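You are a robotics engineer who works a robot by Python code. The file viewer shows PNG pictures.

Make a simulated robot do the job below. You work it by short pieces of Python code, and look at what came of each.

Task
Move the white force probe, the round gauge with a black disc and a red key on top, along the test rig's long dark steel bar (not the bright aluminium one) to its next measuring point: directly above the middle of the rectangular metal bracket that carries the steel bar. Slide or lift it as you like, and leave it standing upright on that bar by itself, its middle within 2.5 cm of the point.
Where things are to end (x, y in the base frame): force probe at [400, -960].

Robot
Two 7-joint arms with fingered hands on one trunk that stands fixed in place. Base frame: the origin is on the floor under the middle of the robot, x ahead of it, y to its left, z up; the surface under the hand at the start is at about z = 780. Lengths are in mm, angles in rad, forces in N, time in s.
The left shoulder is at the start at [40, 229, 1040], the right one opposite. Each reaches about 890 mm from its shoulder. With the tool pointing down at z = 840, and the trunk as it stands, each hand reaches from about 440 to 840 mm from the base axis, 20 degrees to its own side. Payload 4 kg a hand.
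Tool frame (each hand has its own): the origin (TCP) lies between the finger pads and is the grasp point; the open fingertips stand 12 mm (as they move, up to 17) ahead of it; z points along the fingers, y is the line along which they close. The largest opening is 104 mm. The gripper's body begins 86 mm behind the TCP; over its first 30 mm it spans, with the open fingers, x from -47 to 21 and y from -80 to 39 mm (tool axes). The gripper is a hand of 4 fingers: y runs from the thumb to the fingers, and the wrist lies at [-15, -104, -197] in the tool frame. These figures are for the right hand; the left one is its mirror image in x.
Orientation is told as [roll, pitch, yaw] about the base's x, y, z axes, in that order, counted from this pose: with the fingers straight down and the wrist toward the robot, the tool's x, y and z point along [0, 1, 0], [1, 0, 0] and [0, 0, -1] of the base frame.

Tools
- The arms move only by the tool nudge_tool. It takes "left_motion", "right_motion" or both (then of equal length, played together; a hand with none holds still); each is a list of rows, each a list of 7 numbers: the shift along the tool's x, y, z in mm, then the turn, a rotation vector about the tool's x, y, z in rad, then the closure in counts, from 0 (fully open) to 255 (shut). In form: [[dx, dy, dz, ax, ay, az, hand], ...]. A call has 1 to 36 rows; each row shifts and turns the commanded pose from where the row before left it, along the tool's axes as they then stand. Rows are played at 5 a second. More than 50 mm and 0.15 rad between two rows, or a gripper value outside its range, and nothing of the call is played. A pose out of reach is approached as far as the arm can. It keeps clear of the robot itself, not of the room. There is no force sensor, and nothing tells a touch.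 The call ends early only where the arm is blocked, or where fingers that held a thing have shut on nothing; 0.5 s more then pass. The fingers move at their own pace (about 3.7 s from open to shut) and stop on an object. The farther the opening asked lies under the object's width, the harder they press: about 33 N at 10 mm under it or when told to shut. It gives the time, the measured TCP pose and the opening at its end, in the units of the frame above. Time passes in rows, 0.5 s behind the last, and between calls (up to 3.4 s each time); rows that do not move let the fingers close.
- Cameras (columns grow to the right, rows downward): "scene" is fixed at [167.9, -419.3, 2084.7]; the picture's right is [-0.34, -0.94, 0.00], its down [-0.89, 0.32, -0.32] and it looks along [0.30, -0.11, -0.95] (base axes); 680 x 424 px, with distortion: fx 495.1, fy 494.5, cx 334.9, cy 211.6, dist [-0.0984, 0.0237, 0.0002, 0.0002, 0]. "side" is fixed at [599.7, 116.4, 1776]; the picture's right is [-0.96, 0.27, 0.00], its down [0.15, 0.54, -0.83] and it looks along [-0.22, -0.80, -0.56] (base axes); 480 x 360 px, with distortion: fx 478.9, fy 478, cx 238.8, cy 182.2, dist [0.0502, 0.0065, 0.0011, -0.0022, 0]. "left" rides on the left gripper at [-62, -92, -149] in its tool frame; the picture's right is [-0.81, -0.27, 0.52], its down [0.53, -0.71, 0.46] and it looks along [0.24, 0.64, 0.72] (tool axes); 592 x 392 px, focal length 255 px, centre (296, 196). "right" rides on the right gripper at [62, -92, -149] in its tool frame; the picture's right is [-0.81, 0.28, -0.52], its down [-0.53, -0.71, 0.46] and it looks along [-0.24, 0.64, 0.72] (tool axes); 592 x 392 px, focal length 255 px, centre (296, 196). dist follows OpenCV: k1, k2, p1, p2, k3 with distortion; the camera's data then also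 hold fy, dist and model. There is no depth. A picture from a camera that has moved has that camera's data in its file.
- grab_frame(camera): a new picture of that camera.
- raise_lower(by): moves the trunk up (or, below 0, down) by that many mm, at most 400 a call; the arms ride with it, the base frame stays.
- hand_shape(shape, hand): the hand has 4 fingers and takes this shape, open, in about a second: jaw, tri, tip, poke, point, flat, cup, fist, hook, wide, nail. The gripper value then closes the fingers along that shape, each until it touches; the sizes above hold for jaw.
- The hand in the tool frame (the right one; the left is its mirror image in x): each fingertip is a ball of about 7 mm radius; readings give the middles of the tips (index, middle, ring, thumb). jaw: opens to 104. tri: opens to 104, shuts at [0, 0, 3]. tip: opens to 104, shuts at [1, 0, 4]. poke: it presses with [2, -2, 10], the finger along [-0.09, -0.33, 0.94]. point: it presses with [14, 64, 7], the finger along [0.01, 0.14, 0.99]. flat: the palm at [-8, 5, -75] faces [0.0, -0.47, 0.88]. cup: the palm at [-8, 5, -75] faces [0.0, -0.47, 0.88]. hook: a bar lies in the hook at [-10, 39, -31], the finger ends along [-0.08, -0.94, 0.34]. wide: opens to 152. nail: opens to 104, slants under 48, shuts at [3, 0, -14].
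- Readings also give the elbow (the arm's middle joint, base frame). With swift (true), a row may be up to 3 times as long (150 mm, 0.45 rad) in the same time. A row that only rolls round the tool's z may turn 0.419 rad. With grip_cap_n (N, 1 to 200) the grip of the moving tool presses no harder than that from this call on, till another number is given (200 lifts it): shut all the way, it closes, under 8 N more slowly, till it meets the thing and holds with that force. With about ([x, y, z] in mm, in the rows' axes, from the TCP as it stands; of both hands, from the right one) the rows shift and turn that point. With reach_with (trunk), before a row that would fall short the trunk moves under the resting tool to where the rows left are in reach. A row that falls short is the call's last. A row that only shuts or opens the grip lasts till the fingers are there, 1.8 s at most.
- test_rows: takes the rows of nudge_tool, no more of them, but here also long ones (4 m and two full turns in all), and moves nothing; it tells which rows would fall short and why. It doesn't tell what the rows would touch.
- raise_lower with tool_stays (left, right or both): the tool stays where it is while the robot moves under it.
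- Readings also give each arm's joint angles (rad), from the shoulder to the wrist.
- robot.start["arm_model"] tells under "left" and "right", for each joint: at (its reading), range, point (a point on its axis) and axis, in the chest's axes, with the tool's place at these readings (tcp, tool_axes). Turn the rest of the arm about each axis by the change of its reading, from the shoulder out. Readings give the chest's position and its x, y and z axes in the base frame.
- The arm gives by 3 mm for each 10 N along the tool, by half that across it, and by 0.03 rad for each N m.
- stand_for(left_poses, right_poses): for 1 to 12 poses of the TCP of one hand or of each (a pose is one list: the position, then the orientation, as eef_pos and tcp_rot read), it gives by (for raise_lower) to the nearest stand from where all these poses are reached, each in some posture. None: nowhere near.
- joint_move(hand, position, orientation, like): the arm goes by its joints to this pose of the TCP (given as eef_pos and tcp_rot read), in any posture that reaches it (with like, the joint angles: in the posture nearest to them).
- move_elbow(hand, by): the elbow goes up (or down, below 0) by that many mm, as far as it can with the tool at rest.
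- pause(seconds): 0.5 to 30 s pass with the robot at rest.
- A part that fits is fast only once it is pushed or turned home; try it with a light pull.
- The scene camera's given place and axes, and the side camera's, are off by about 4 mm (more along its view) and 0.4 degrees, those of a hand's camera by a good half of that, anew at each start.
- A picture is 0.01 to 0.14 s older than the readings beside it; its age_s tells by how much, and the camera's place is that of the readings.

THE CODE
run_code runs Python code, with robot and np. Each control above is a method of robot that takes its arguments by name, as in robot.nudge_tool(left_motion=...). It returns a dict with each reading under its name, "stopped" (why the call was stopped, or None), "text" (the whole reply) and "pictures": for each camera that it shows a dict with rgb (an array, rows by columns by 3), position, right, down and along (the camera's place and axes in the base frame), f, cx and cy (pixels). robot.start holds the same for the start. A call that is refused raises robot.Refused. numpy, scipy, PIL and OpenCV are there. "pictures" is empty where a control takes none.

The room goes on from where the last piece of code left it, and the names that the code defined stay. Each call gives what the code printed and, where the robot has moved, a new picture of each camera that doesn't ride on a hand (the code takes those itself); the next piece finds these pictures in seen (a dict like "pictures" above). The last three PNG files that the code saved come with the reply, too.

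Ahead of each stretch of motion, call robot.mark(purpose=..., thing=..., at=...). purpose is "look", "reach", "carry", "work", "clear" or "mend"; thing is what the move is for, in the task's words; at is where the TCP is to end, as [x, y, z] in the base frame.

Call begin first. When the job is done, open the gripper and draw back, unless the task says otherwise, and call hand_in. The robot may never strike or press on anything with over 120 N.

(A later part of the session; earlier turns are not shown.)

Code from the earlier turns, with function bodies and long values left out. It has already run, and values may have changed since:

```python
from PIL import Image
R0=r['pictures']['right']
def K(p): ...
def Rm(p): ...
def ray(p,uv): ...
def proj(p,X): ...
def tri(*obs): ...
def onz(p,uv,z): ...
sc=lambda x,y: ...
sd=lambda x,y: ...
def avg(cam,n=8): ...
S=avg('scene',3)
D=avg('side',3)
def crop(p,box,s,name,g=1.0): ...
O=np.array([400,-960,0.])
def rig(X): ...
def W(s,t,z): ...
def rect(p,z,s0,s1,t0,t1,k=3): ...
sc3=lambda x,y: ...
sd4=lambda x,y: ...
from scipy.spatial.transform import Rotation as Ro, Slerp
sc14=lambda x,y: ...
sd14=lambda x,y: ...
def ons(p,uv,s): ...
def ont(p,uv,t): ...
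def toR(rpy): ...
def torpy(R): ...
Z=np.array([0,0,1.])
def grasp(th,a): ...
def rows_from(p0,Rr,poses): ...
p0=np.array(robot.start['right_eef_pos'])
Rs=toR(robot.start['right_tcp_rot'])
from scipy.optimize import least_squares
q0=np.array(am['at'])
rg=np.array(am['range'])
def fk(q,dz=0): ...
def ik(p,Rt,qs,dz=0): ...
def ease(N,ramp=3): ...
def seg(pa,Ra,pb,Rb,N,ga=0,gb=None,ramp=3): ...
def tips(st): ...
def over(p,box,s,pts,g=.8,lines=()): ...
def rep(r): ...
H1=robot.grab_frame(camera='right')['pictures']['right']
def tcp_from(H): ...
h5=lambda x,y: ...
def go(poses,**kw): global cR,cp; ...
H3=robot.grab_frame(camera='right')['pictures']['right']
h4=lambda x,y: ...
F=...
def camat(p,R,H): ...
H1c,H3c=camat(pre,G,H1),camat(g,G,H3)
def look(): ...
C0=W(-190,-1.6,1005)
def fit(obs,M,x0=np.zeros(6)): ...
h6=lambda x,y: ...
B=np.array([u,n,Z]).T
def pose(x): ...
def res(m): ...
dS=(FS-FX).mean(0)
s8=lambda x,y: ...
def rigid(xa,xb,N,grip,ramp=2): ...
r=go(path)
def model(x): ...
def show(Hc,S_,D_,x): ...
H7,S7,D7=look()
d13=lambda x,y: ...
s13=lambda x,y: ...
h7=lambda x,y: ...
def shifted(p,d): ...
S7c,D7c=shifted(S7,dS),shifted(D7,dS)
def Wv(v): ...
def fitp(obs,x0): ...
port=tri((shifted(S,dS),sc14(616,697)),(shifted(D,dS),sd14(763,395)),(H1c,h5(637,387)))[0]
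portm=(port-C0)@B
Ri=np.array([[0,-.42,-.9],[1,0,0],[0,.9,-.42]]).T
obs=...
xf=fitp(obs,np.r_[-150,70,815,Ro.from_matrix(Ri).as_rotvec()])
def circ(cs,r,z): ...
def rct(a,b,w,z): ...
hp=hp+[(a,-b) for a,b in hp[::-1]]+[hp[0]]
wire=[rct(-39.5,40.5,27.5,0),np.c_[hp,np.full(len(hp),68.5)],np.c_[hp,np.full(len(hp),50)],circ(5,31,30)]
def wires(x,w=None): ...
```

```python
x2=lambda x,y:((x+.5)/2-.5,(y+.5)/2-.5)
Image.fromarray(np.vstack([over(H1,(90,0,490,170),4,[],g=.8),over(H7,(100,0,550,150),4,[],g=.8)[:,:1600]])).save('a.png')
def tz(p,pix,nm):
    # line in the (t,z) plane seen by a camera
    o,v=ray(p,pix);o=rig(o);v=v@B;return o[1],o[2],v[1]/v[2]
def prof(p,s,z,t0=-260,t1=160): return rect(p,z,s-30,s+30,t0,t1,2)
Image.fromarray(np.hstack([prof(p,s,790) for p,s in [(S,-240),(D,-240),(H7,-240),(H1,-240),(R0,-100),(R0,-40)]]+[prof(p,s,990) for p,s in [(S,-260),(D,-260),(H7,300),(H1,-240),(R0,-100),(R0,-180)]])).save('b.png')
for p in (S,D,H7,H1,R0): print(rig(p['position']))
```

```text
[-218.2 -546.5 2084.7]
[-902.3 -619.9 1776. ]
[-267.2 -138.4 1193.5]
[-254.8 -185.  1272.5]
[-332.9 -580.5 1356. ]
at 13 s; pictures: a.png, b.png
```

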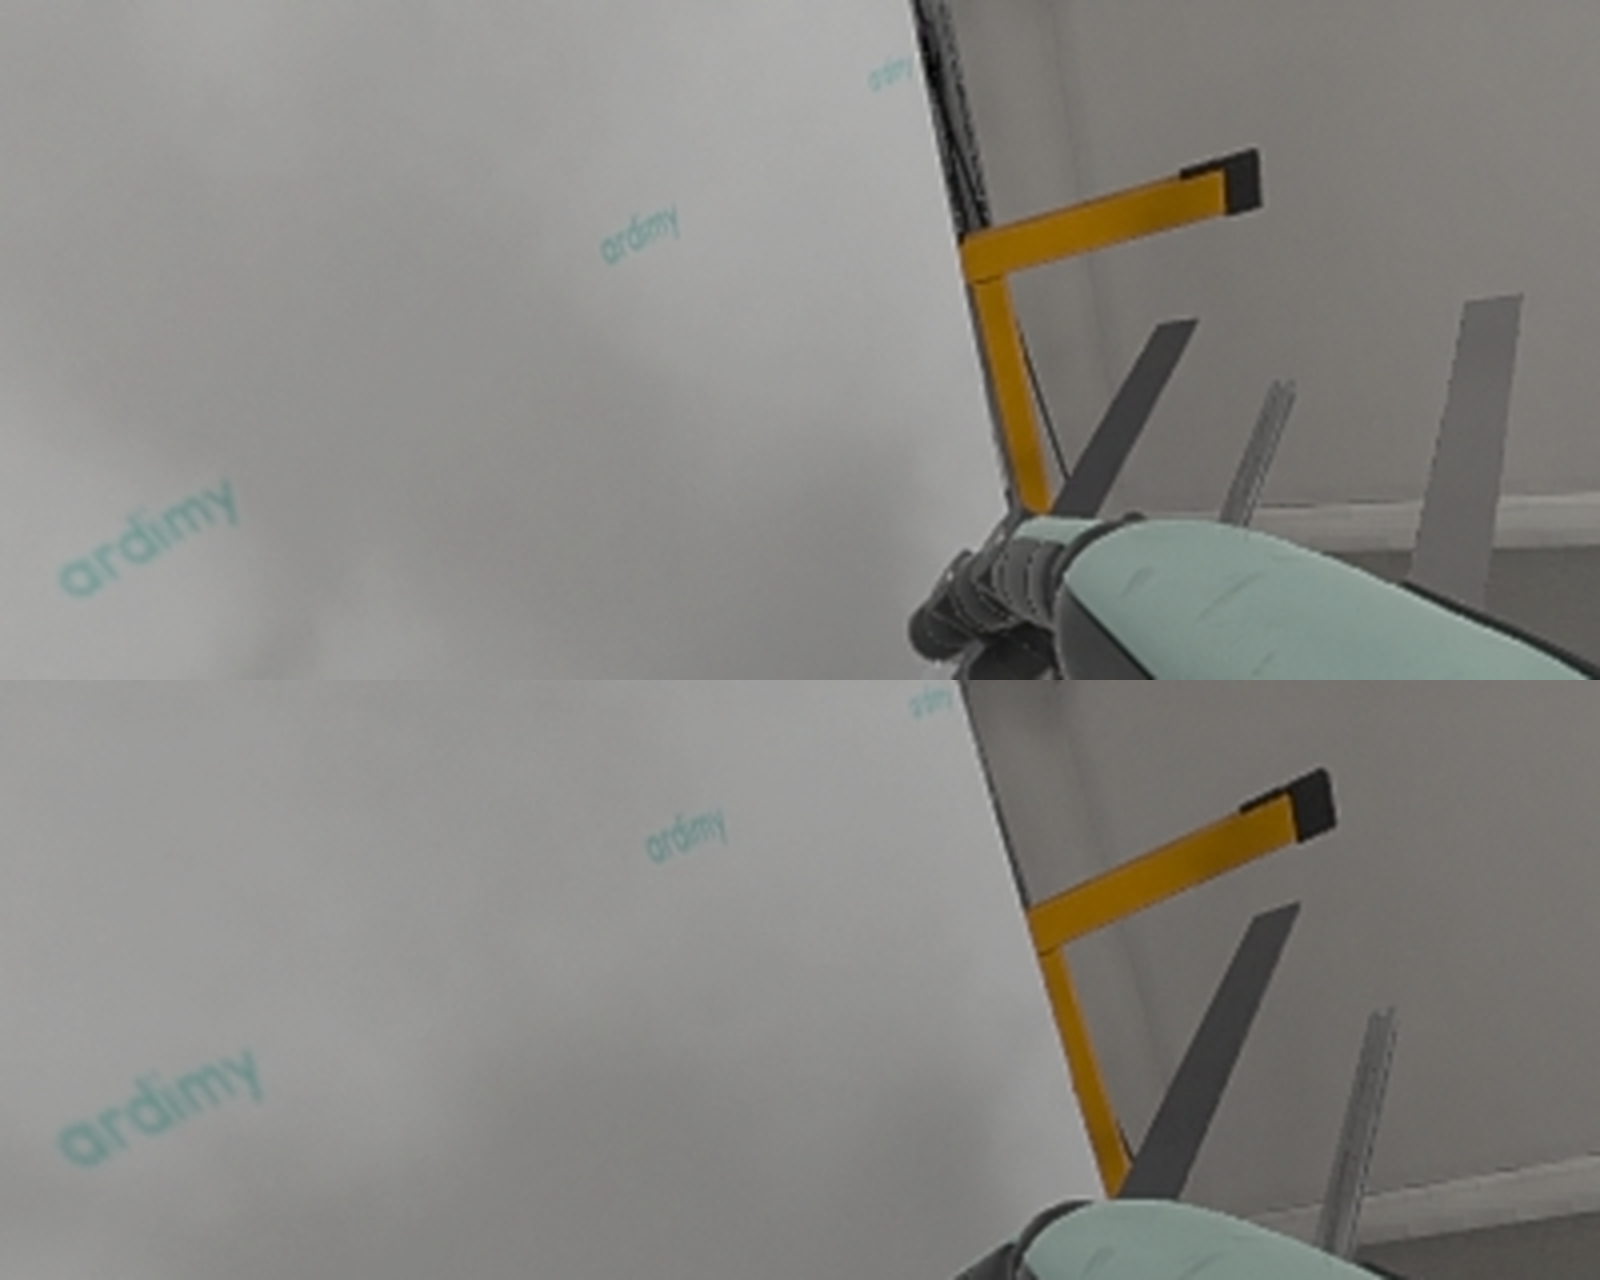

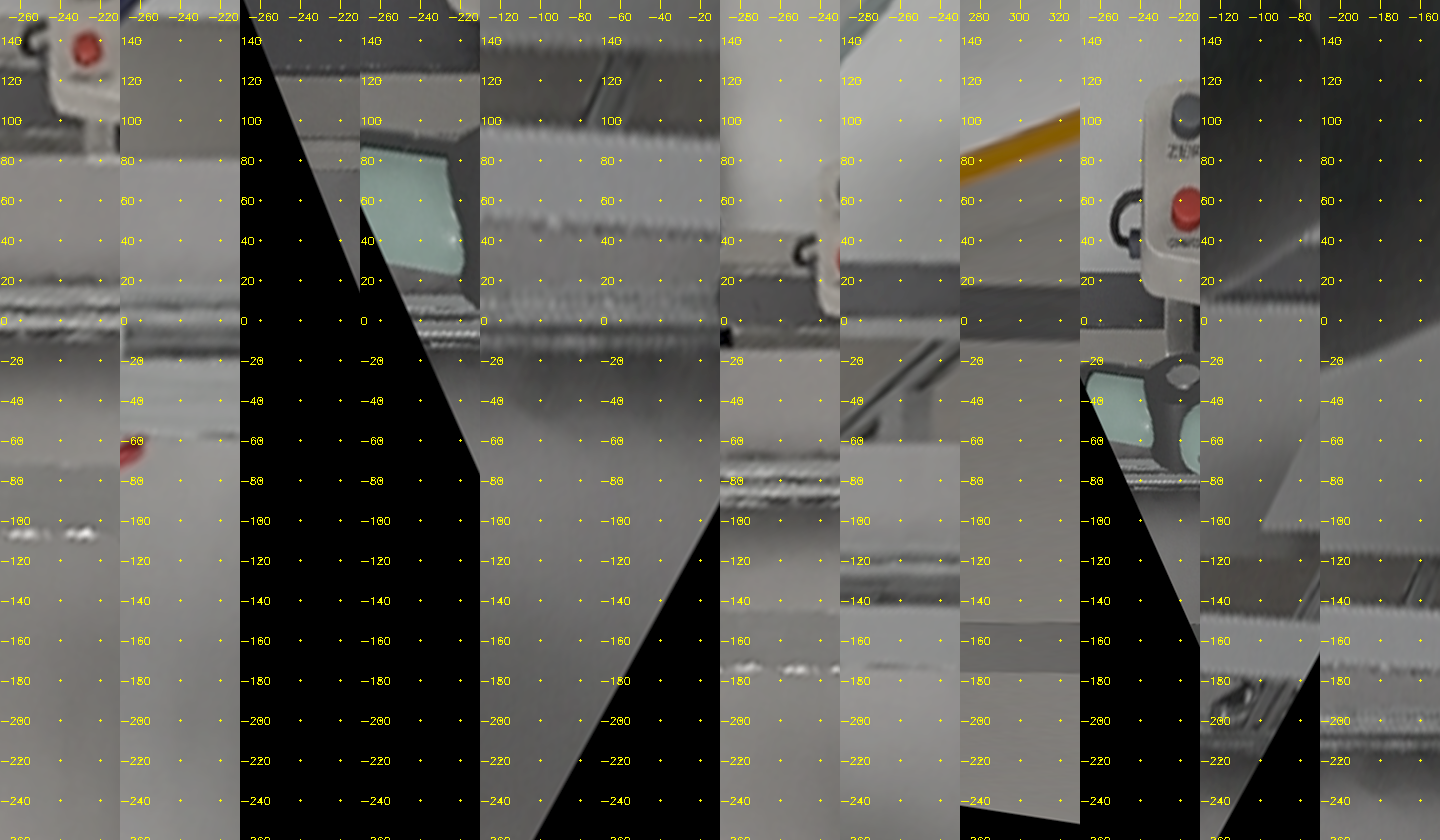

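```python
a1=lambda x,y:(90+(x+.5)/4-.5,(y+.5)/4-.5)
a7=lambda x,y:(100+(x+.5)/4-.5,(y-680+.5)/4-.5)
cams={'S':S,'D':D,'H1':H1,'H3':H3,'H7':H7,'R0':R0}
PT={}
for nm,a,b,c,d in F: PT[nm]={'S':sc(*a),'D':sd(*b),'H1':h5(*c),'H3':h4(*d)}
PT['logo2']={'S':sc3(835,66),'D':sd4(262,295),'H1':a1(150,540),'H7':a7(163,1108)}
PT['logo3']={'S':sc3(1167,215),'D':sd4(499,163),'H1':a1(640,235),'H7':a7(686,836)}
PT['end a']={'D':sd(1003,60),'H1':a1(1158,324),'H7':a7(1254,917)}
PT['end b']={'D':sd(1041,68),'H1':a1(1199,319),'H7':a7(1301,902)}
PT['alu a']={'D':sd4(1032,333),'H1':a1(1465,302)}
PT['alu b']={'D':sd4(1064,341),'H1':a1(1524,294)}
PT['yel a']={'D':sd4(983,136),'H1':a1(1257,149),'H7':a7(1327,767)}
PT['yel b']={'D':sd4(978,183),'H1':a1(1262,205),'H7':a7(1337,826)}
PT['be far']={'S':sc(45,205),'D':sd(103,862)}
PT['be near']={'S':sc(17,255),'D':sd(153,886)}
PT['bn1']={'S':sc14(232,650),'D':sd14(550,808),'H1':h5(563,762)}
PT['bn2']={'S':sc14(675,830),'D':sd14(812,555),'H1':h5(735,425)}
PT['port']={'S':sc14(616,697),'D':sd14(763,395),'H1':h5(637,387)}
PT['BL']={'D':d13(603,740),'H7':h7(783,606)}
PT['BR']={'D':d13(760,622),'H7':h7(887,381)}
PT['b1']={'D':d13(611,664),'H7':h7(766,533)}
PT['b2']={'D':d13(733,582),'H7':h7(847,365)}
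PT['hole']={'D':d13(372,647),'H7':h7(541,535)}
PT['TL']={'D':d13(505,385),'H7':h7(587,360)}
PT['cable']={'D':d13(392,262),'S':s13(660,335)}
def adj(p,x):
    p=dict(p);Mx=Rm(p);p['position']=p['position']+Mx.T@x[:3];Mx=Ro.from_rotvec(x[3:]).as_matrix()@Mx
    p.update(right=Mx[0],down=Mx[1],along=Mx[2]);return p
def bundle(cams,PT,extra=None,quiet=False):
    cn=list(cams);pn=list(PT)
    X0=np.array([tri(*[(cams[c],uv) for c,uv in PT[k].items()])[0] for k in pn])
    nc=len(cn)
    def get(x):
        return {c:adj(cams[c],x[6*i:6*i+6]+(0 if c in 'SD' else x[6*nc:6*nc+6])) for i,c in enumerate(cn)}
    sig=np.concatenate([[3,3,5,.005,.005,.005] if c in 'SD' else [.8,.8,.8,.003,.003,.003] for c in cn]+[[1.5,1.5,3,.003,.003,.003]])
    def f(x):
        C=get(x);X=x[6*nc+6:].reshape(-1,3);out=[x[:6*nc+6]/sig]
        for c in cn:
            idx=[i for i,k in enumerate(pn) if c in PT[k]]
            if idx: out.append((proj(C[c],X[idx])-np.array([PT[pn[i]][c] for i in idx])).ravel()/.4)
        return np.concatenate(out)
    s=least_squares(f,np.r_[np.zeros(6*nc+6),X0.ravel()],x_scale=np.r_[sig,np.ones(X0.size)],loss='soft_l1',f_scale=2)
    C=get(s.x);X=dict(zip(pn,s.x[6*nc+6:].reshape(-1,3)))
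    if not quiet:
        for i,c in enumerate(cn+['mount']): print(c,s.x[6*i:6*i+3],np.degrees(s.x[6*i+3:6*i+6]))
        for k in pn: print(k,rig(X[k]),{c:float(np.linalg.norm(proj(C[c],X[k])[0]-uv).round(1)) for c,uv in PT[k].items()})
    return C,X,s.x[6*nc:6*nc+6]
C,X,mount=bundle(cams,PT)
print(np.linalg.norm(X['BL']-X['BR']),np.linalg.norm(X['BL']-X['TL']))
```

```text
S [-1.12  0.22 -1.78] [ 0.07  0.16 -0.12]
D [-0.64  0.26  0.6 ] [0.24 0.08 0.18]
H1 [0.31 0.55 0.2 ] [ 0.06 -0.04  0.03]
H3 [-0.06 -0.23 -0.33] [-0.05  0.02 -0.01]
H7 [-0.23 -0.31  0.25] [-0.06  0.06 -0.03]
R0 [-0. -0. -0.] [-0.  0.  0.]
mount [ 0.07 -0.02  1.74] [-0.05  0.05  0.  ]
red [-227.6  -18.5 1077. ] {'S': 0.2, 'D': 0.1, 'H1': 0.2, 'H3': 0.2}
grey [-227.6   13.2 1077.3] {'S': 0.2, 'D': 0.3, 'H1': 0.3, 'H3': 0.2}
s1 [-193.2   10.4 1075.3] {'S': 0.2, 'D': 0.3, 'H1': 0.2, 'H3': 0.3}
s2 [-165.7   11.6 1073.8] {'S': 0.2, 'D': 0.2, 'H1': 0.2, 'H3': 0.0}
s3 [-165.5  -15.  1073.2] {'S': 0.1, 'D': 0.2, 'H1': 0.1, 'H3': 0.0}
s4 [-192.7  -15.5 1074.3] {'S': 0.0, 'D': 0.1, 'H1': 0.1, 'H3': 0.1}
logo2 [-121.7  147.6 1195.5] {'S': 0.5, 'D': 0.2, 'H1': 0.2, 'H7': 0.1}
logo3 [ 134.5  148.1 1182.3] {'S': 0.1, 'D': 0.1, 'H1': 0.1, 'H7': 0.0}
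end a [404.5  10.4 999.1] {'D': 0.4, 'H1': 0.2, 'H7': 0.1}
end b [407.  -13.5 997.9] {'D': 0.1, 'H1': 0.2, 'H7': 0.1}
alu a [ 471.7 -152.5  958.5] {'D': 0.0, 'H1': 0.0}
alu b [ 469.6 -182.2  959.7] {'D': 0.1, 'H1': 0.1}
yel a [765.4  19.1 986.2] {'D': 0.4, 'H1': 0.3, 'H7': 0.4}
yel b [749.1  14.9 945.6] {'D': 0.2, 'H1': 0.2, 'H7': 0.2}
be far [-346.1   11.4 1004.8] {'S': 0.1, 'D': 0.1}
be near [-347.4  -14.3 1005.7] {'S': 0.2, 'D': 0.2}
bn1 [-227.8  -30.7 1011.3] {'S': 0.0, 'D': 0.4, 'H1': 0.2}
bn2 [-147.8  -29.9 1009.1] {'S': 0.6, 'D': 0.2, 'H1': 0.4}
port [-168.   -37.3 1062.6] {'S': 0.4, 'D': 0.2, 'H1': 0.1}
BL [-181.6   54.   795.1] {'D': 0.3, 'H7': 0.2}
BR [-127.7   52.2  784.1] {'D': 0.1, 'H7': 0.0}
b1 [-173.    55.9  809. ] {'D': 0.0, 'H7': 0.0}
b2 [-131.7   55.6  798.2] {'D': 0.0, 'H7': 0.0}
hole [-188.4  110.2  801.6] {'D': 0.2, 'H7': 0.1}
TL [-174.5   63.5  884.8] {'D': 3.0, 'H7': 0.5}
cable [-136.1  138.6  859.2] {'D': 0.0, 'S': 0.0}
54.99830936475966 90.44135246672167
at 13 s; pictures: none, as the robot has not moved
```

```python
def withrgb(c,p): c=dict(c);c['rgb']=p['rgb'];return c
S7c,D7c,H7c=withrgb(C['S'],S7),withrgb(C['D'],D7),C['H7']
obs=[((40.5,27.5,0),D7c,d13(603,740),1),((40.5,-27.5,0),D7c,d13(760,622),1),((-39.5,27.5,0),D7c,d13(505,385),1),((-39.5,-27.5,0),D7c,d13(686,283),1),
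((40.5,27.5,0),H7c,h7(783,606),1),((40.5,-27.5,0),H7c,h7(887,381),1),
((20.7,34.6,58.6),D7c,d13(372,647),.3),((20.7,34.6,58.6),H7c,h7(541,535),.3),
((-53,0,59),S7c,s13(660,335),1),((-53,0,59),D7c,d13(392,265),1)]
xf=fitp(obs,xf)
Image.fromarray(over(H7c,(230,272,410,392),7,[],g=.7,lines=wires(xf))).save('a.png')
Image.fromarray(over(S7c,(420,125,500,195),13,[],g=.7,lines=wires(xf))).save('b.png')
Image.fromarray(over(D7c,(110,220,200,300),13,[],g=.7,lines=wires(xf))).save('c.png')
for L in wires(xf)[:3]: print(((L-O)@B).T)
for th,a in [(90,0),(85,10),(85,20),(75,20),(70,15)]:
    out=[]
    for t in (60,70,80,90,100,110):
        Gt=grasp(th,a);out.append(robot.stand_for(right_poses=[[float(v) for v in [*W(-152,t,820),*torpy(Gt)]]])['text'])
    print(th,a,out)
```

```text
foot [-146.62   65.84  829.06] 
axes (cols)
 [[-0.21 -0.98 -0.02]
 [-0.34  0.05  0.94]
 [-0.91  0.21 -0.35]] 
res [-0.34 -0.58  0.33 -0.16  0.59  0.26 -0.21  0.22 -0.28 -0.17  0.36  0.13 -0.31 -0.04 -0.24 -0.4  -0.3   0.   -0.27  0.35]
[[-111.31 -128.43 -182.14 -165.02 -111.31]
 [  77.94   50.52   53.4    80.82   77.94]
 [ 859.45  786.27  797.75  870.93  859.45]]
[[-158.39 -165.31 -177.16 -184.65 -182.55 -173.52 -156.58 -156.58 -138.36 -125.91 -118.25 -110.76 -110.63 -115.42 -158.39]
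 [ 149.41  148.01  138.73  126.73  122.01  118.7   116.73  116.73  116.81  118.98  123.17  135.17  145.08  147.11  149.41]
 [ 858.44  855.12  830.76  798.74  785.8   776.19  769.69  769.69  768.67  773.69  784.54  816.56  843.42  849.25  858.44]]
[[-157.95 -164.88 -176.73 -184.21 -182.11 -173.08 -156.15 -156.15 -137.93 -125.47 -117.81 -110.32 -110.19 -114.98 -157.95]
 [ 132.06  130.66  121.37  109.38  104.66  101.34   99.37   99.37   99.46  101.63  105.82  117.82  127.73  129.75  132.06]
 [ 864.84  861.52  837.16  805.14  792.2   782.59  776.09  776.09  775.07  780.09  790.94  822.96  849.82  855.65  864.84]]
90 0 ['by: None', 'by: None', 'by: None', 'by: None', 'by: None', 'by: None']
85 10 ['by: -200.0', 'by: -200.0', 'by: None', 'by: None', 'by: None', 'by: None']
85 20 ['by: -200.0', 'by: -200.0', 'by: None', 'by: None', 'by: None', 'by: None']
75 20 ['by: -100.0', 'by: -200.0', 'by: None', 'by: None', 'by: None', 'by: None']
70 15 ['by: -100.0', 'by: None', 'by: None', 'by: None', 'by: None', 'by: None']
at 13 s; pictures: scene, side, a.png, b.png, c.png
```

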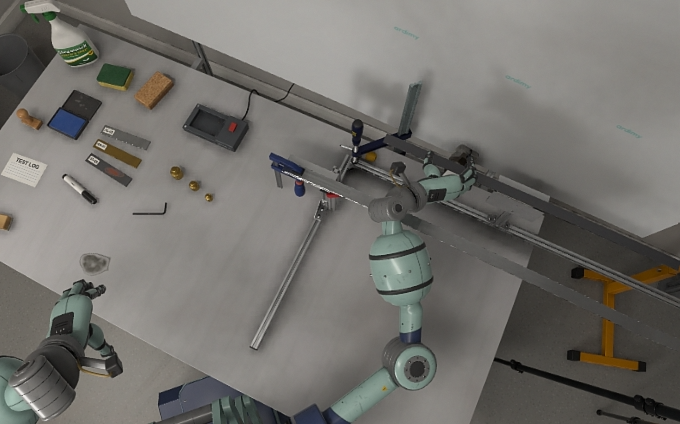

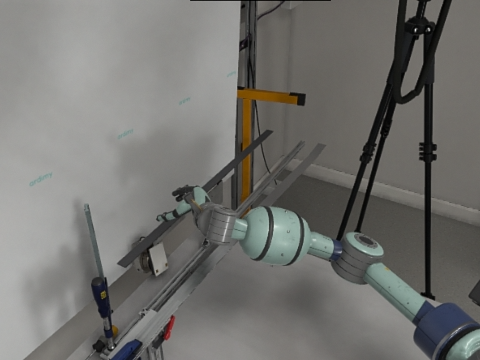

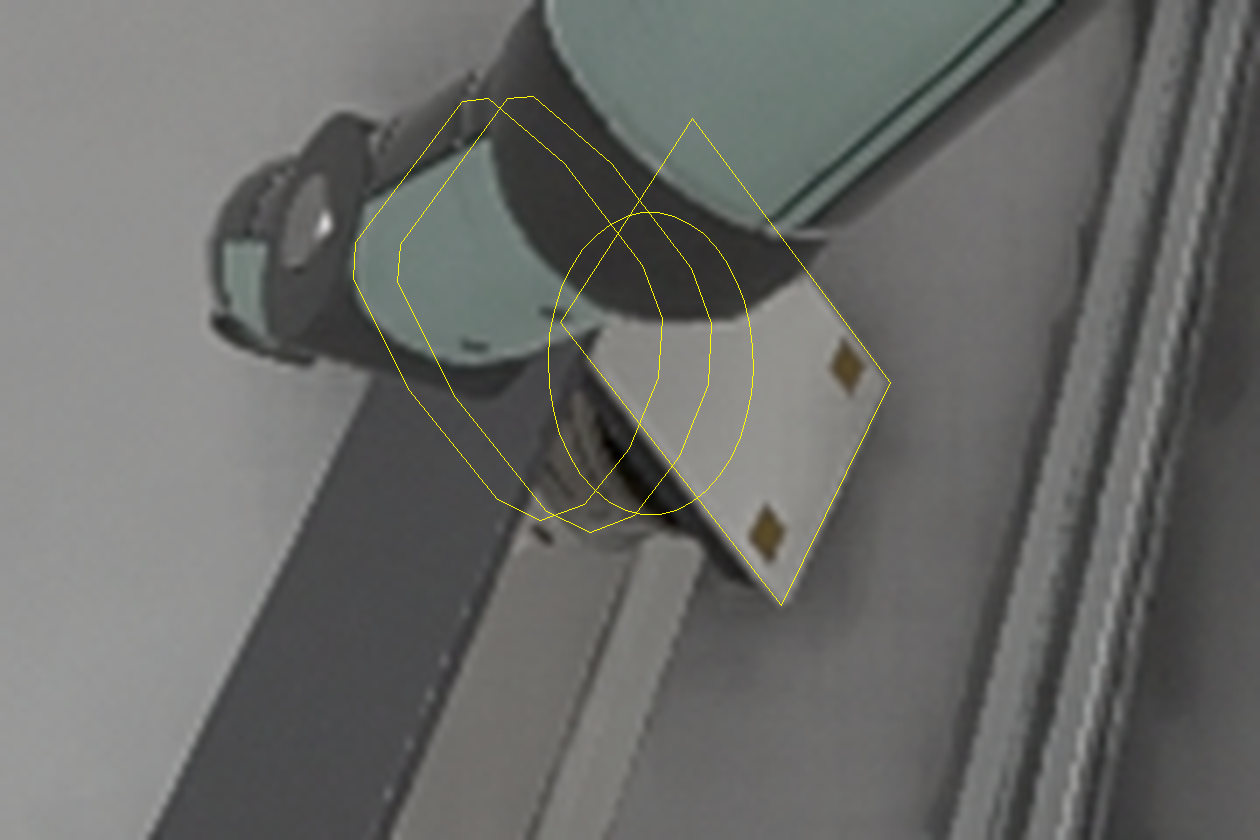

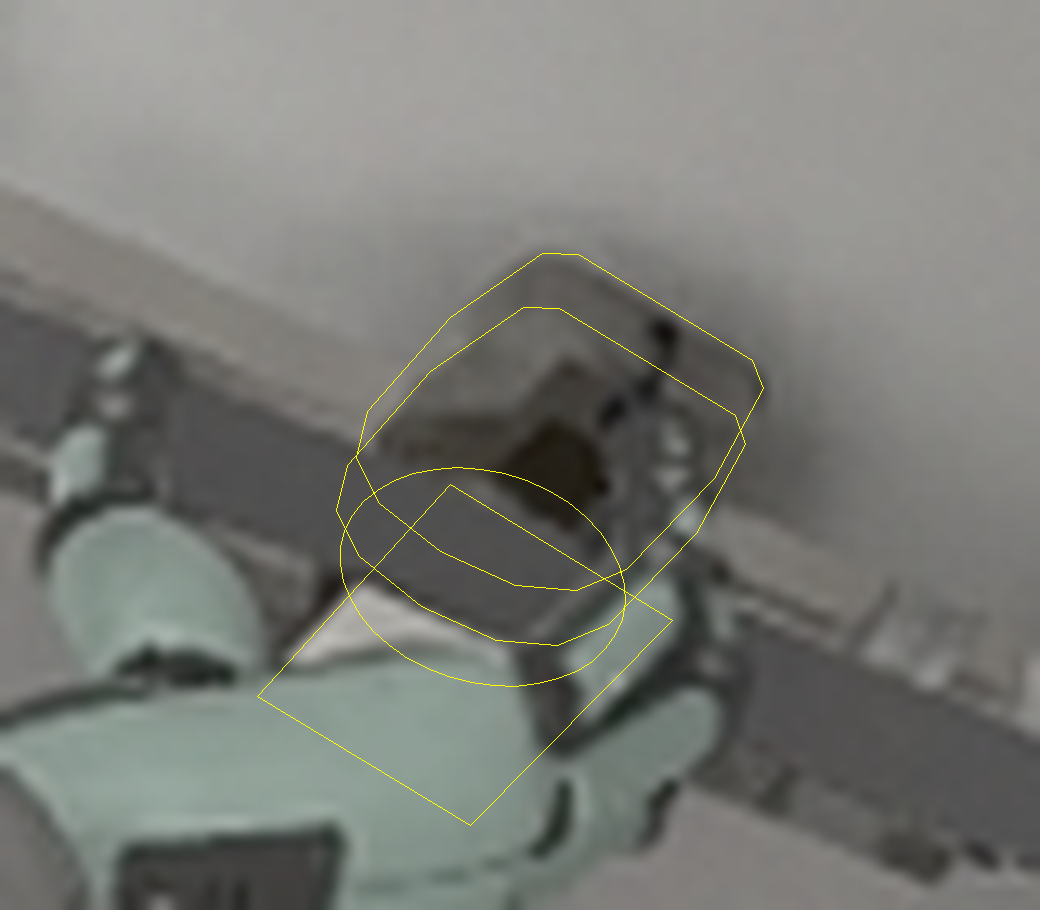

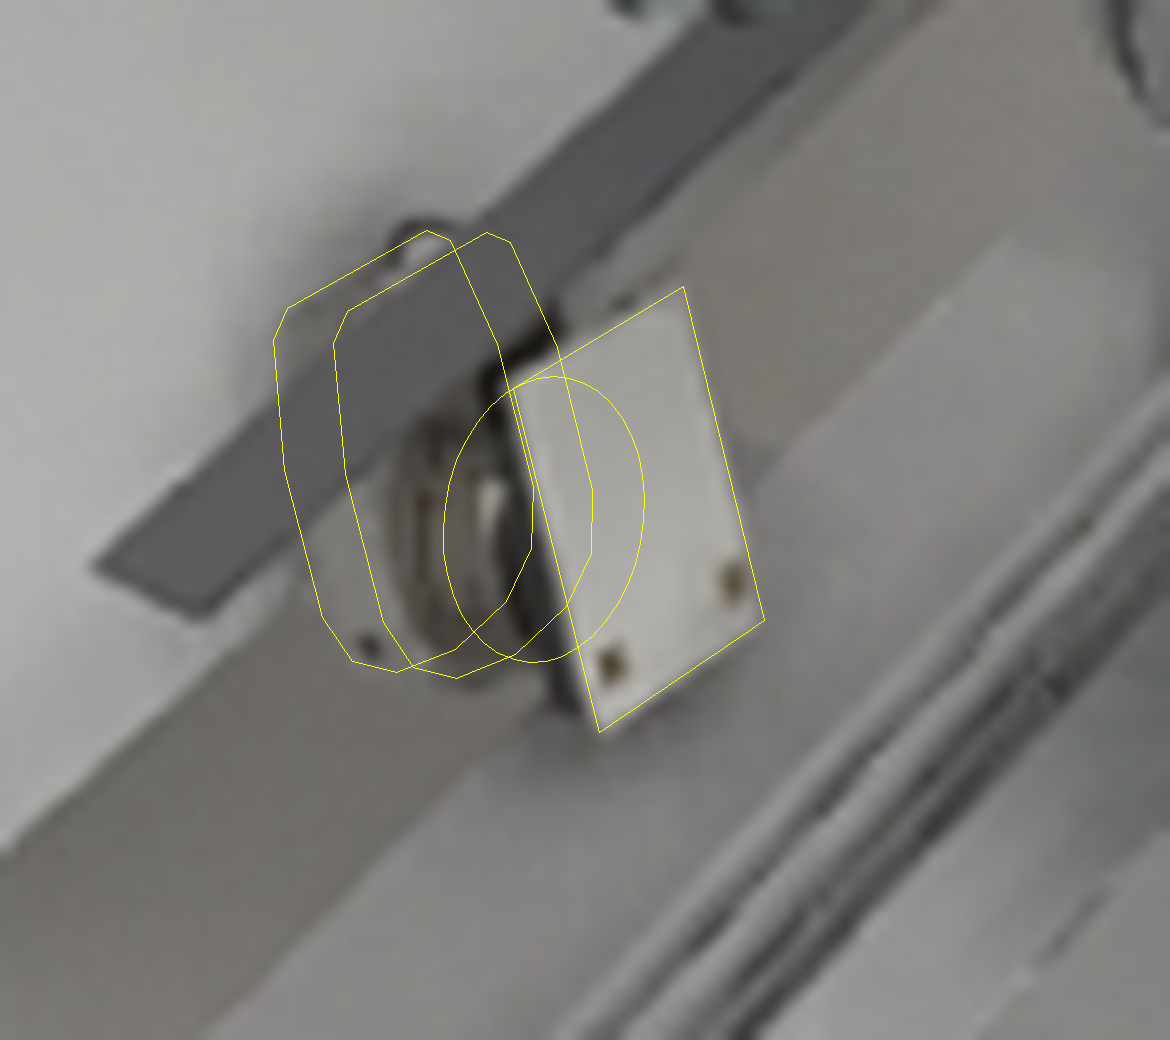

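```python
cp,cR=tcp_from(H7);cp=(cp+np.array(r['right_eef_pos']))/2;print(rig(cp),torpy(cR),r['right_tcp_rot'])
# table height and edges
for z in (775,780,785):
    print(z,rig(onz(D7c,d13(470,770),z)),rig(onz(H7c,h7(680,625),z)),rig(onz(S7c,sc(150,348),z)),'front',rig(onz(S7c,(0,262),z)),rig(onz(S7c,(300,420),z)),'right',rig(onz(S7c,(472,423),z)))
for th,a in [(70,0),(70,8),(70,14),(70,20),(65,14)]:
    Gt=grasp(th,a)
    ps=[(W(-150,0,985),Gt,0)]+[(W(-150,t,985),Gt,0) for t in range(50,125,5)]
    print(th,a,robot.test_rows(right_motion=rows_from(cp,cR,ps))['text'].split('\n')[0][:230])
```

```text
[-186.2  -20.8 1073.4] [ 1.07 -0.06 -2.19] [1.073, -0.062, -2.188]
775 [-188.    86.5  775. ] [-188.9   85.4  775. ] [-296.4   80.6  775. ] front [-1201.9  -694.4   775. ] [-254.1 -686.7  775. ] right [ 138.2 -512.9  775. ]
780 [-191.6   82.9  780. ] [-189.9   82.8  780. ] [-296.1   78.2  780. ] front [-1198.1  -693.8   780. ] [-254.  -686.2  780. ] right [ 136.8 -513.1  780. ]
785 [-195.1   79.4  785. ] [-190.8   80.1  785. ] [-295.9   75.8  785. ] front [-1194.4  -693.3   785. ] [-253.9 -685.7  785. ] right [ 135.5 -513.2  785. ]
70 0 right hand would fall short: row 10, 11, 12, 13, 14, 15, 16 (row 10: the arm is stretched; short by 6.0 mm and 0.0 rad; no clear posture reaches the last pose from here; with reach_with the robot looks for a place from which the r
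70 8 right hand would fall short: row 12, 13, 14, 15, 16 (row 12: the arm is stretched; short by 5.0 mm and 0.0 rad; no clear posture reaches the last pose from here; with reach_with the robot looks for a place from which the rows are 
70 14 right hand would fall short: row 13, 14, 15, 16 (row 13: the arm is stretched; short by 5.0 mm and 0.0 rad; no clear posture reaches the last pose from here; with reach_with the robot looks for a place from which the rows are in r
70 20 right hand would fall short: row 14, 15, 16 (row 14: the arm is stretched; short by 7.0 mm and 0.0 rad; no clear posture reaches the last pose from here; with reach_with the robot looks for a place from which the rows are in reach
65 14 right hand would fall short: row 12, 13, 14, 15, 16 (row 12: the arm is stretched; short by 5.0 mm and 0.0 rad; no clear posture reaches the last pose from here; with reach_with the robot looks for a place from which the rows are
at 13 s; pictures: scene, side
```

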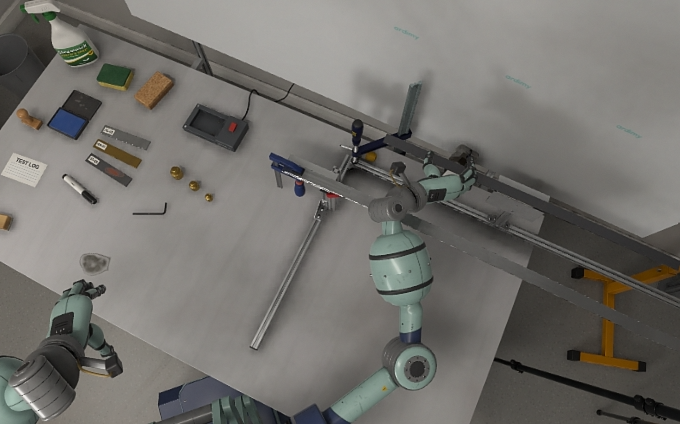

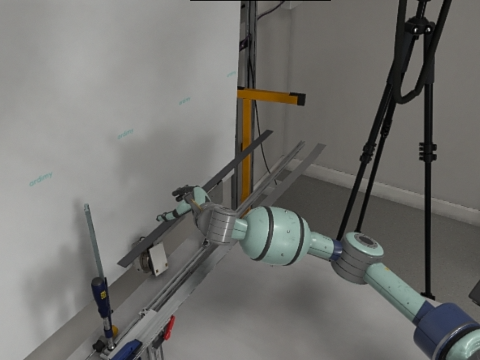

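```python
data=[(robot.start['right_joint angles'],robot.start['right_eef_pos'],robot.start['right_tcp_rot']),([1.244, 1.354, -0.494, 1.473, -2.819, 1.772, -1.169],[461.5, -770.3, 1131.8],[0.91, -0.003, -2.173]),(r['right_joint angles'],r['right_eef_pos'],r['right_tcp_rot'])]
for q,p,o in data:
    a,Rq,pts=fk(np.array(q));print(Rq.T@(np.array(p)-a),Ro.from_matrix(Rq.T@toR(o)).as_rotvec(degrees=True),pts[3])
def grasp3(th,a,ro=0):
    Gt=grasp(th,a);return Gt@Ro.from_rotvec([0,0,np.radians(ro)]).as_matrix()
print(B.T@grasp3(76,8,-6))
def fk2(q,dz=0):
    a,Rq,pts=fk(q,dz);return a+Rq@toff,Rq@roff,pts
a,Rq,_=fk(q0);toff=Rq.T@(p0-a);roff=Rq.T@Rs
def ik2(p,Rt,qs,dz=0,q5=None,w=2):
    def f(q):
        a,Bq,_=fk2(q,dz);return np.r_[a-p,300*Ro.from_matrix(Rt.T@Bq).as_rotvec(),w*(q-qs),0 if q5 is None else 15*(q[4]-q5)]
    s=least_squares(f,np.clip(qs,rg[:,0]+.031,rg[:,1]-.031),bounds=(rg[:,0]+.03,rg[:,1]-.03));return s.x,np.linalg.norm(s.fun[:6])
Gp=grasp3(76,8,-6)
wps=[(cp,cR),(W(-175,-130,1085),cR),(W(-160,-232,1050),grasp3(66,8,-3)),(W(-150,-235,950),grasp3(72,8,-5)),(W(-140,-225,860),Gp),(W(-140,-140,848),Gp),(W(-140,-40,846),Gp)]
for q5 in (None,-2.82):
    q=np.array(r['right_joint angles'])
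    for p,Rt in wps:
        q,err=ik2(p,Rt,q,0,q5);pts=fk2(q)[2];print(q,round(err,1),'elbow',rig(pts[3]),'wrist',rig(pts[5]))
    print()
```

```text
[-2.3  17.56  5.2 ] [0.75 0.03 0.05] [ -16.38 -523.77 1209.62]
[ 3.59 -7.79 14.66] [-0.12 -0.53 -0.34] [ 131.62 -561.05 1036.81]
[ 0.55 -8.9  15.23] [-0.17 -0.66 -0.42] [ 125.95 -562.58 1040.25]
[[-0.14  0.98 -0.14]
 [ 0.22  0.16  0.96]
 [ 0.96  0.1  -0.24]]
[ 1.53  1.34 -1.17  1.3  -2.83  1.45 -0.79] 0.0 elbow [-106.6 -464.3 1046.9] wrist [-283.3 -222.3 1150.6]
[ 1.53  1.58 -1.17  1.8  -2.73  1.71 -0.7 ] 0.0 elbow [ -36.3 -511.6 1050.7] wrist [-272.2 -331.5 1162.2]
[ 1.52  1.84 -1.28  2.24 -2.71  1.8  -0.43] 0.0 elbow [  22.3 -577.4 1051.4] wrist [-255.8 -438.7 1114. ]
[ 0.37  2.04 -0.88  2.29 -2.83  1.58  0.38] 0.2 elbow [ -16.  -570.4 1173. ] wrist [-244.2 -448.5  989.7]
[-0.56  2.2  -0.56  2.15 -2.83  1.57  1.06] 0.1 elbow [-145.8 -481.8 1185.5] wrist [-233.3 -441.2  883.5]
[-0.71  2.16 -0.39  1.83 -2.8   1.36  0.95] 0.0 elbow [-154.2 -466.4 1158. ] wrist [-233.2 -356.3  871.5]
[-0.99  2.18 -0.18  1.4  -2.7   1.08  0.86] 0.0 elbow [-187.3 -444.9 1120.1] wrist [-233.2 -256.3  869.5]

[ 1.53  1.34 -1.17  1.3  -2.83  1.45 -0.79] 0.0 elbow [-106.6 -464.3 1046.9] wrist [-283.3 -222.3 1150.6]
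[ 1.56  1.58 -1.19  1.8  -2.73  1.71 -0.7 ] 0.1 elbow [ -36.4 -511.6 1050.6] wrist [-272.2 -331.5 1162.1]
[ 1.83  1.83 -1.53  2.24 -2.77  1.84 -0.51] 0.0 elbow [  18.2 -571.6 1025.8] wrist [-255.8 -438.7 1114. ]
[ 0.37  2.04 -0.88  2.29 -2.83  1.58  0.38] 0.2 elbow [ -15.9 -570.4 1172.8] wrist [-244.2 -448.5  989.7]
[-0.56  2.2  -0.56  2.15 -2.83  1.57  1.06] 0.1 elbow [-145.8 -481.8 1185.5] wrist [-233.3 -441.2  883.5]
[-0.69  2.13 -0.39  1.83 -2.82  1.38  0.92] 0.0 elbow [-145.7 -468.4 1154.8] wrist [-233.2 -356.3  871.5]
[-0.97  2.04 -0.03  1.4  -2.8   1.14  0.7 ] 0.0 elbow [-147.7 -452.8 1103.1] wrist [-233.2 -256.3  869.5]
at 13 s; pictures: none, as the robot has not moved
```

```python
from scipy.interpolate import PchipInterpolator
def spline(wps,N,ramp=3):
    # wps: (p,R,grip), the first is the present pose
    ps=np.array([w[0] for w in wps]);Rr=Ro.from_matrix([w[1] for w in wps])
    d=np.maximum(np.linalg.norm(np.diff(ps,axis=0),axis=1),250*(Rr[:-1].inv()*Rr[1:]).magnitude())
    k=np.r_[0,np.cumsum(d)]/d.sum();f=np.clip(ease(N,ramp),0,1);k[-1]=1
    Pp=PchipInterpolator(k,ps@B)(f)@B.T;Rq=Slerp(k,Rr)(f).as_matrix();gg=np.interp(f,k,[w[2] for w in wps])
    return list(zip(Pp,Rq,gg))
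def fk2(q,dz=0):
    a,Rq,pts=fk(q,dz);return a+np.array([16.5,-2,-5.5]),Rq,pts
path=spline([(cp,cR,124),(W(-175,-140,1072),grasp3(64,9,-3),95),(W(-163,-215,1062),grasp3(67,8,-4),85),(W(-158,-236,1035),grasp3(69,8,-4),85)],11)
print([rig(p) for p,_,_ in path])
robot.mark(purpose='mend',thing='force probe',at=W(-148,87,825).round().tolist())
r=go(path);print(r['right_elbow'])
assert r['stopped'] is None and rig(r['right_eef_pos'])[1]<-228 and r['right_elbow'][2]>1000
z0=r['chest position'][2]
r=robot.raise_lower(by=-130);print(r['text'])
cp=cp-130*Z;rep(r)
H8,S8,D8=look()
Image.fromarray(over(H8,(0,0,592,392),2,[],g=.7)).save('a.png')
Image.fromarray(over(withrgb(C['S'],S8),(420,125,500,195),13,[],g=.7,lines=wires(xf))).save('b.png')
```

```text
[array([-185.8,  -27.2, 1073.4]), array([-184.8,  -42.9, 1073.4]), array([-182.8,  -67.6, 1073.2]), array([-180.1,  -95. , 1072.9]), array([-177.1, -122.2, 1072.4]), array([-173.8, -149.6, 1071.7]), array([-169.5, -178.6, 1069.3]), array([-164.9, -205.3, 1064.8]), array([-161.1, -223.6, 1055.5]), array([-158.9, -232.7, 1041.4]), array([-158., -236., 1035.])]
tcp [-157.3 -236.3 1035.3] cmd [-158. -236. 1035.] roterr [0.02 0.02 0.2 ] w 98.4 None
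[array([-101.8, -221.8, 1043.7]), array([ -99.5, -226.6, 1027.7]), array([ -96.6, -235.4, 1012.8]), array([-214. , -243.7, 1030.6])]
[1.286, 2.004, -1.206, 2.3, -2.737, 1.625, -0.255] [[6.2, 57.5, 3.0], [-10.7, 57.9, 4.0], [-27.9, 58.4, 0.8], [-0.1, -57.4, 2.4]] [13.6, -0.4, 1039.8] 16.2
[-71.0, -555.4, 1081.6]
time: 18.3
left_eef_pos: [376.1, -72.4, 1122.4]
left_tcp_rot: [0.0, 0.001, -0.001]
left_gripper_width: 103.7
left_shape: jaw
left_fingertips: [[-6.2, 57.9, 3.1], [11.2, 58.8, 3.6], [28.0, 60.4, -0.1], [-0.3, -58.8, 1.7]]
left_joint angles: [2.396, 0.052, -1.194, 1.381, 1.672, -1.979, 1.381]
left_elbow: [267.1, 220.1, 1167.7]
right_eef_pos: [344.1, -680.4, 906.4]
right_tcp_rot: [1.205, -0.065, -2.188]
right_gripper_width: 98.4
right_shape: wide
right_fingertips: [[6.2, 57.5, 3.0], [-10.7, 57.9, 4.0], [-27.9, 58.4, 0.8], [-0.1, -57.4, 2.4]]
right_joint angles: [1.292, 1.997, -1.206, 2.299, -2.738, 1.63, -0.258]
right_elbow: [-69.7, -553.3, 952.1]
trunk travel left (down, up): [-115.0, 392.0]
chest position: [11.8, 0.3, 908.7]
chest axes: [[0.9999, 0.0, -0.013], [0.0, 1.0, -0.0002], [0.013, 0.0002, 0.9999]]
tcp [-158.2 -237.2  906.4] cmd [-158. -236.  905.] roterr [-0.04 -0.08  0.21] w 98.4 None
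[array([-102.8, -222.7,  914.8]), array([-100.5, -227.5,  898.8]), array([ -97.5, -236.3,  883.9]), array([-215. , -244.6,  901.7])]
tcp by cam [-158.5 -236.1  904.1]
at 18 s; pictures: scene, side, a.png, b.png
```

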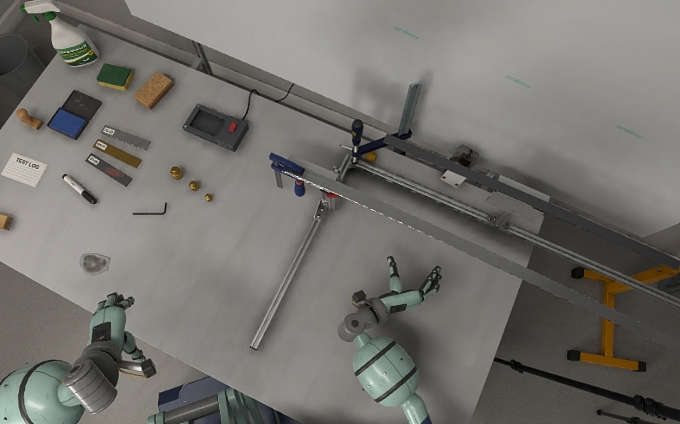

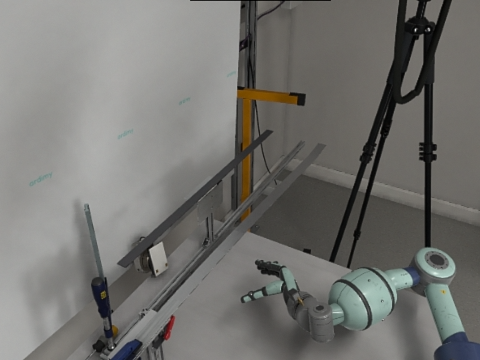

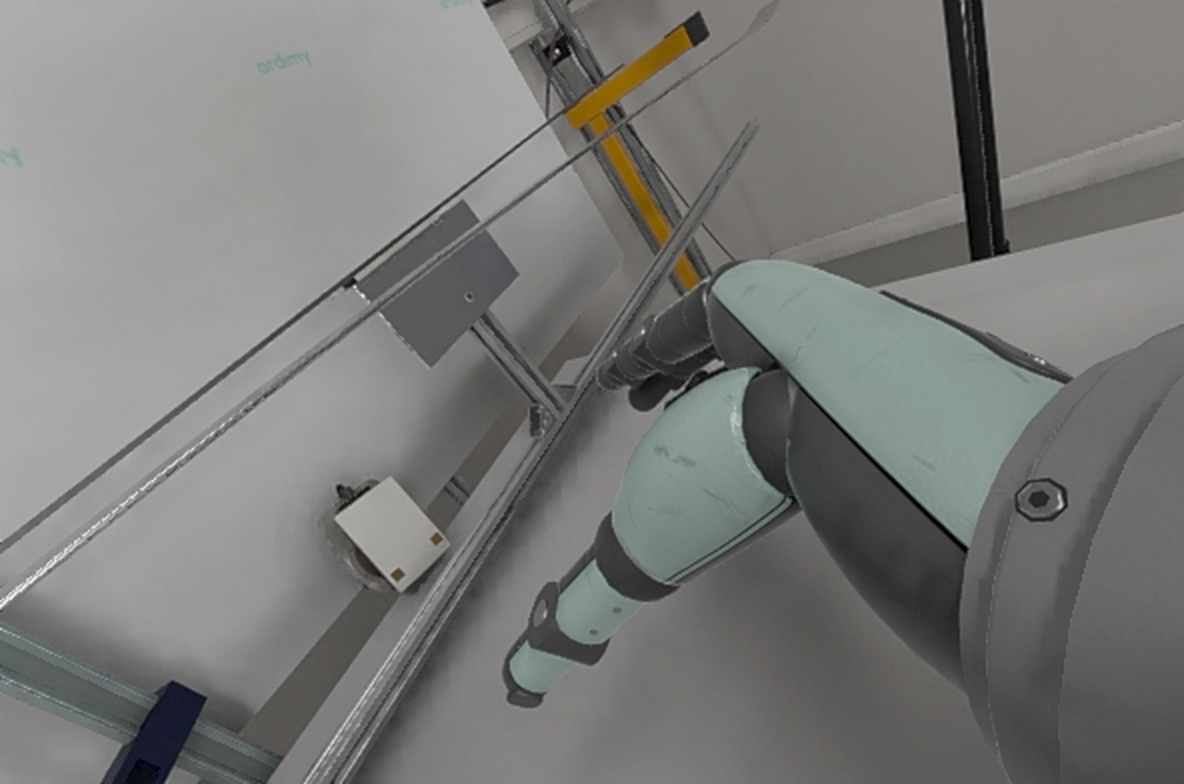

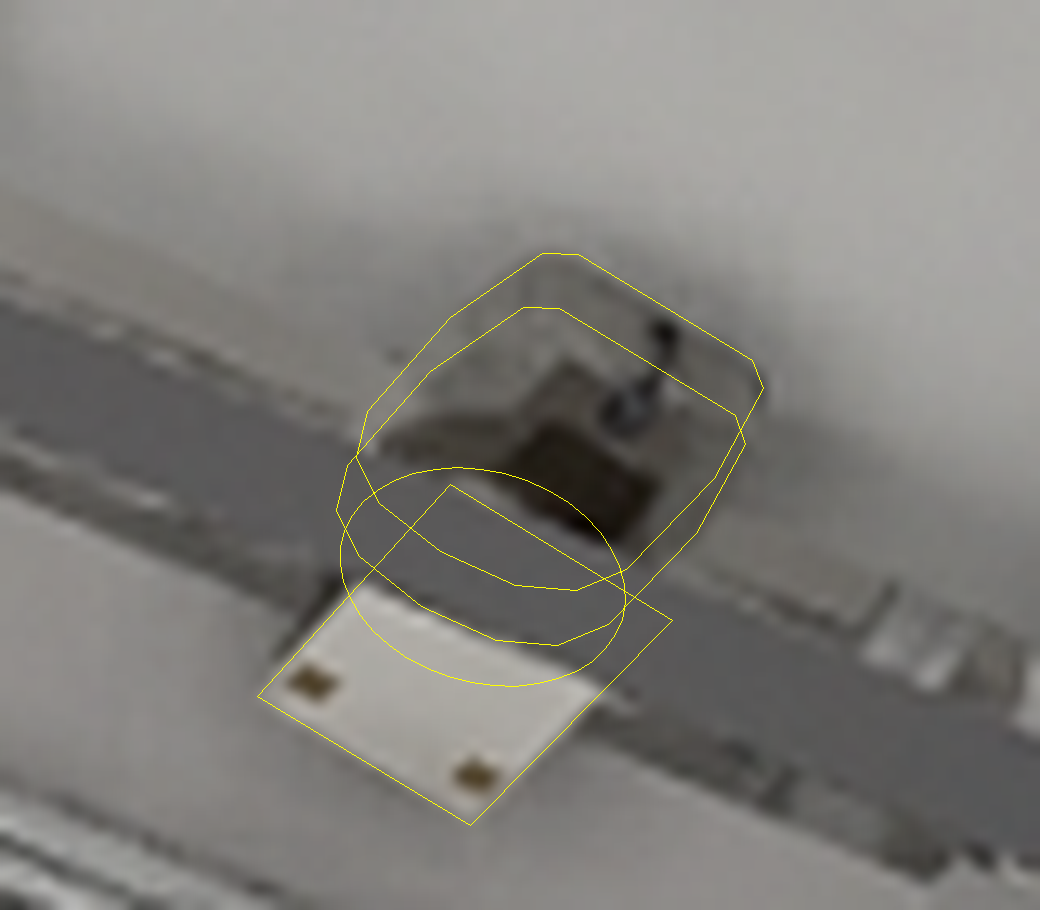

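```python
def hc(H): return adj(H,mount)
H8c=hc(H8)
L=lambda t,z,s0=-380,s1=100:np.array([W(s,t,z) for s in range(s0,s1,20)])
obst=[L(-174,988),L(-10,800),L(10,800),L(-10,780),L(83,780),L(-13,1005)]
Image.fromarray(over(H8c,(0,90,330,392),4,[],g=.7,lines=obst+wires(xf)[:1])).save('a.png')
Image.fromarray(over(H8c,(150,225,240,305),12,[],g=.7)).save('b.png')
print([ont(H8c,x2(*a),-174) for a in [(5,608),(180,466),(370,317)]])
Gp=grasp3(75,8,-6)
path=spline([(cp,cR,85),(W(-147,-165,856),Gp,85),(W(-139,-100,846),Gp,85),(W(-139,-20,846),Gp,85)],10)
print([rig(p) for p,_,_ in path]);print([rig(p+R@[62,-92,-149]) for p,R,_ in path])
Gg=grasp3(70,8,-6)
print(robot.test_rows(right_motion=rows_from(cp,cR,path+[(W(-148,t,824),Gg,85) for t in (60,80,85,90,95,100,105)]))['text'])
```

```text
[array([-264.2, -174. ,  996. ]), array([-218.6, -174. ,  994.4]), array([-141.5, -174. ,  990.1])]
[array([-157. , -230.6,  899.2]), array([-154.8, -217. ,  886.1]), array([-151.2, -194. ,  868.8]), array([-147.2, -166.7,  856.5]), array([-142.5, -136.8,  849.7]), array([-139.1, -105.1,  846.1]), array([-139. ,  -73.8,  846. ]), array([-139. ,  -45.4,  846. ]), array([-139. ,  -27.4,  846. ]), array([-139.,  -20.,  846.])]
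[array([-235.7, -363.1, 1003. ]), array([-233.5, -351.9,  986.6]), array([-230. , -332.7,  964. ]), array([-226.1, -309.3,  945.7]), array([-221.4, -279.6,  938.5]), array([-218. , -247.9,  934.9]), array([-217.9, -216.6,  934.8]), array([-217.9, -188.2,  934.8]), array([-217.9, -170.2,  934.8]), array([-217.9, -162.8,  934.8])]
right hand would fall short: row 12, 13, 14, 15, 16, 17 (row 12: joint 1 at its end (1 is at the shoulder); short by 4.0 mm and 0.0 rad; no clear posture reaches the last pose from here; with reach_with the robot looks for a place from which the rows are in reach)
right fingertips at the last pose, as now bent (base frame): [[550.0, -978.0, 834.0], [545.0, -977.0, 818.0], [536.0, -975.0, 803.0], [613.0, -883.0, 817.0]]
at 18 s; pictures: scene, side, a.png, b.png
```

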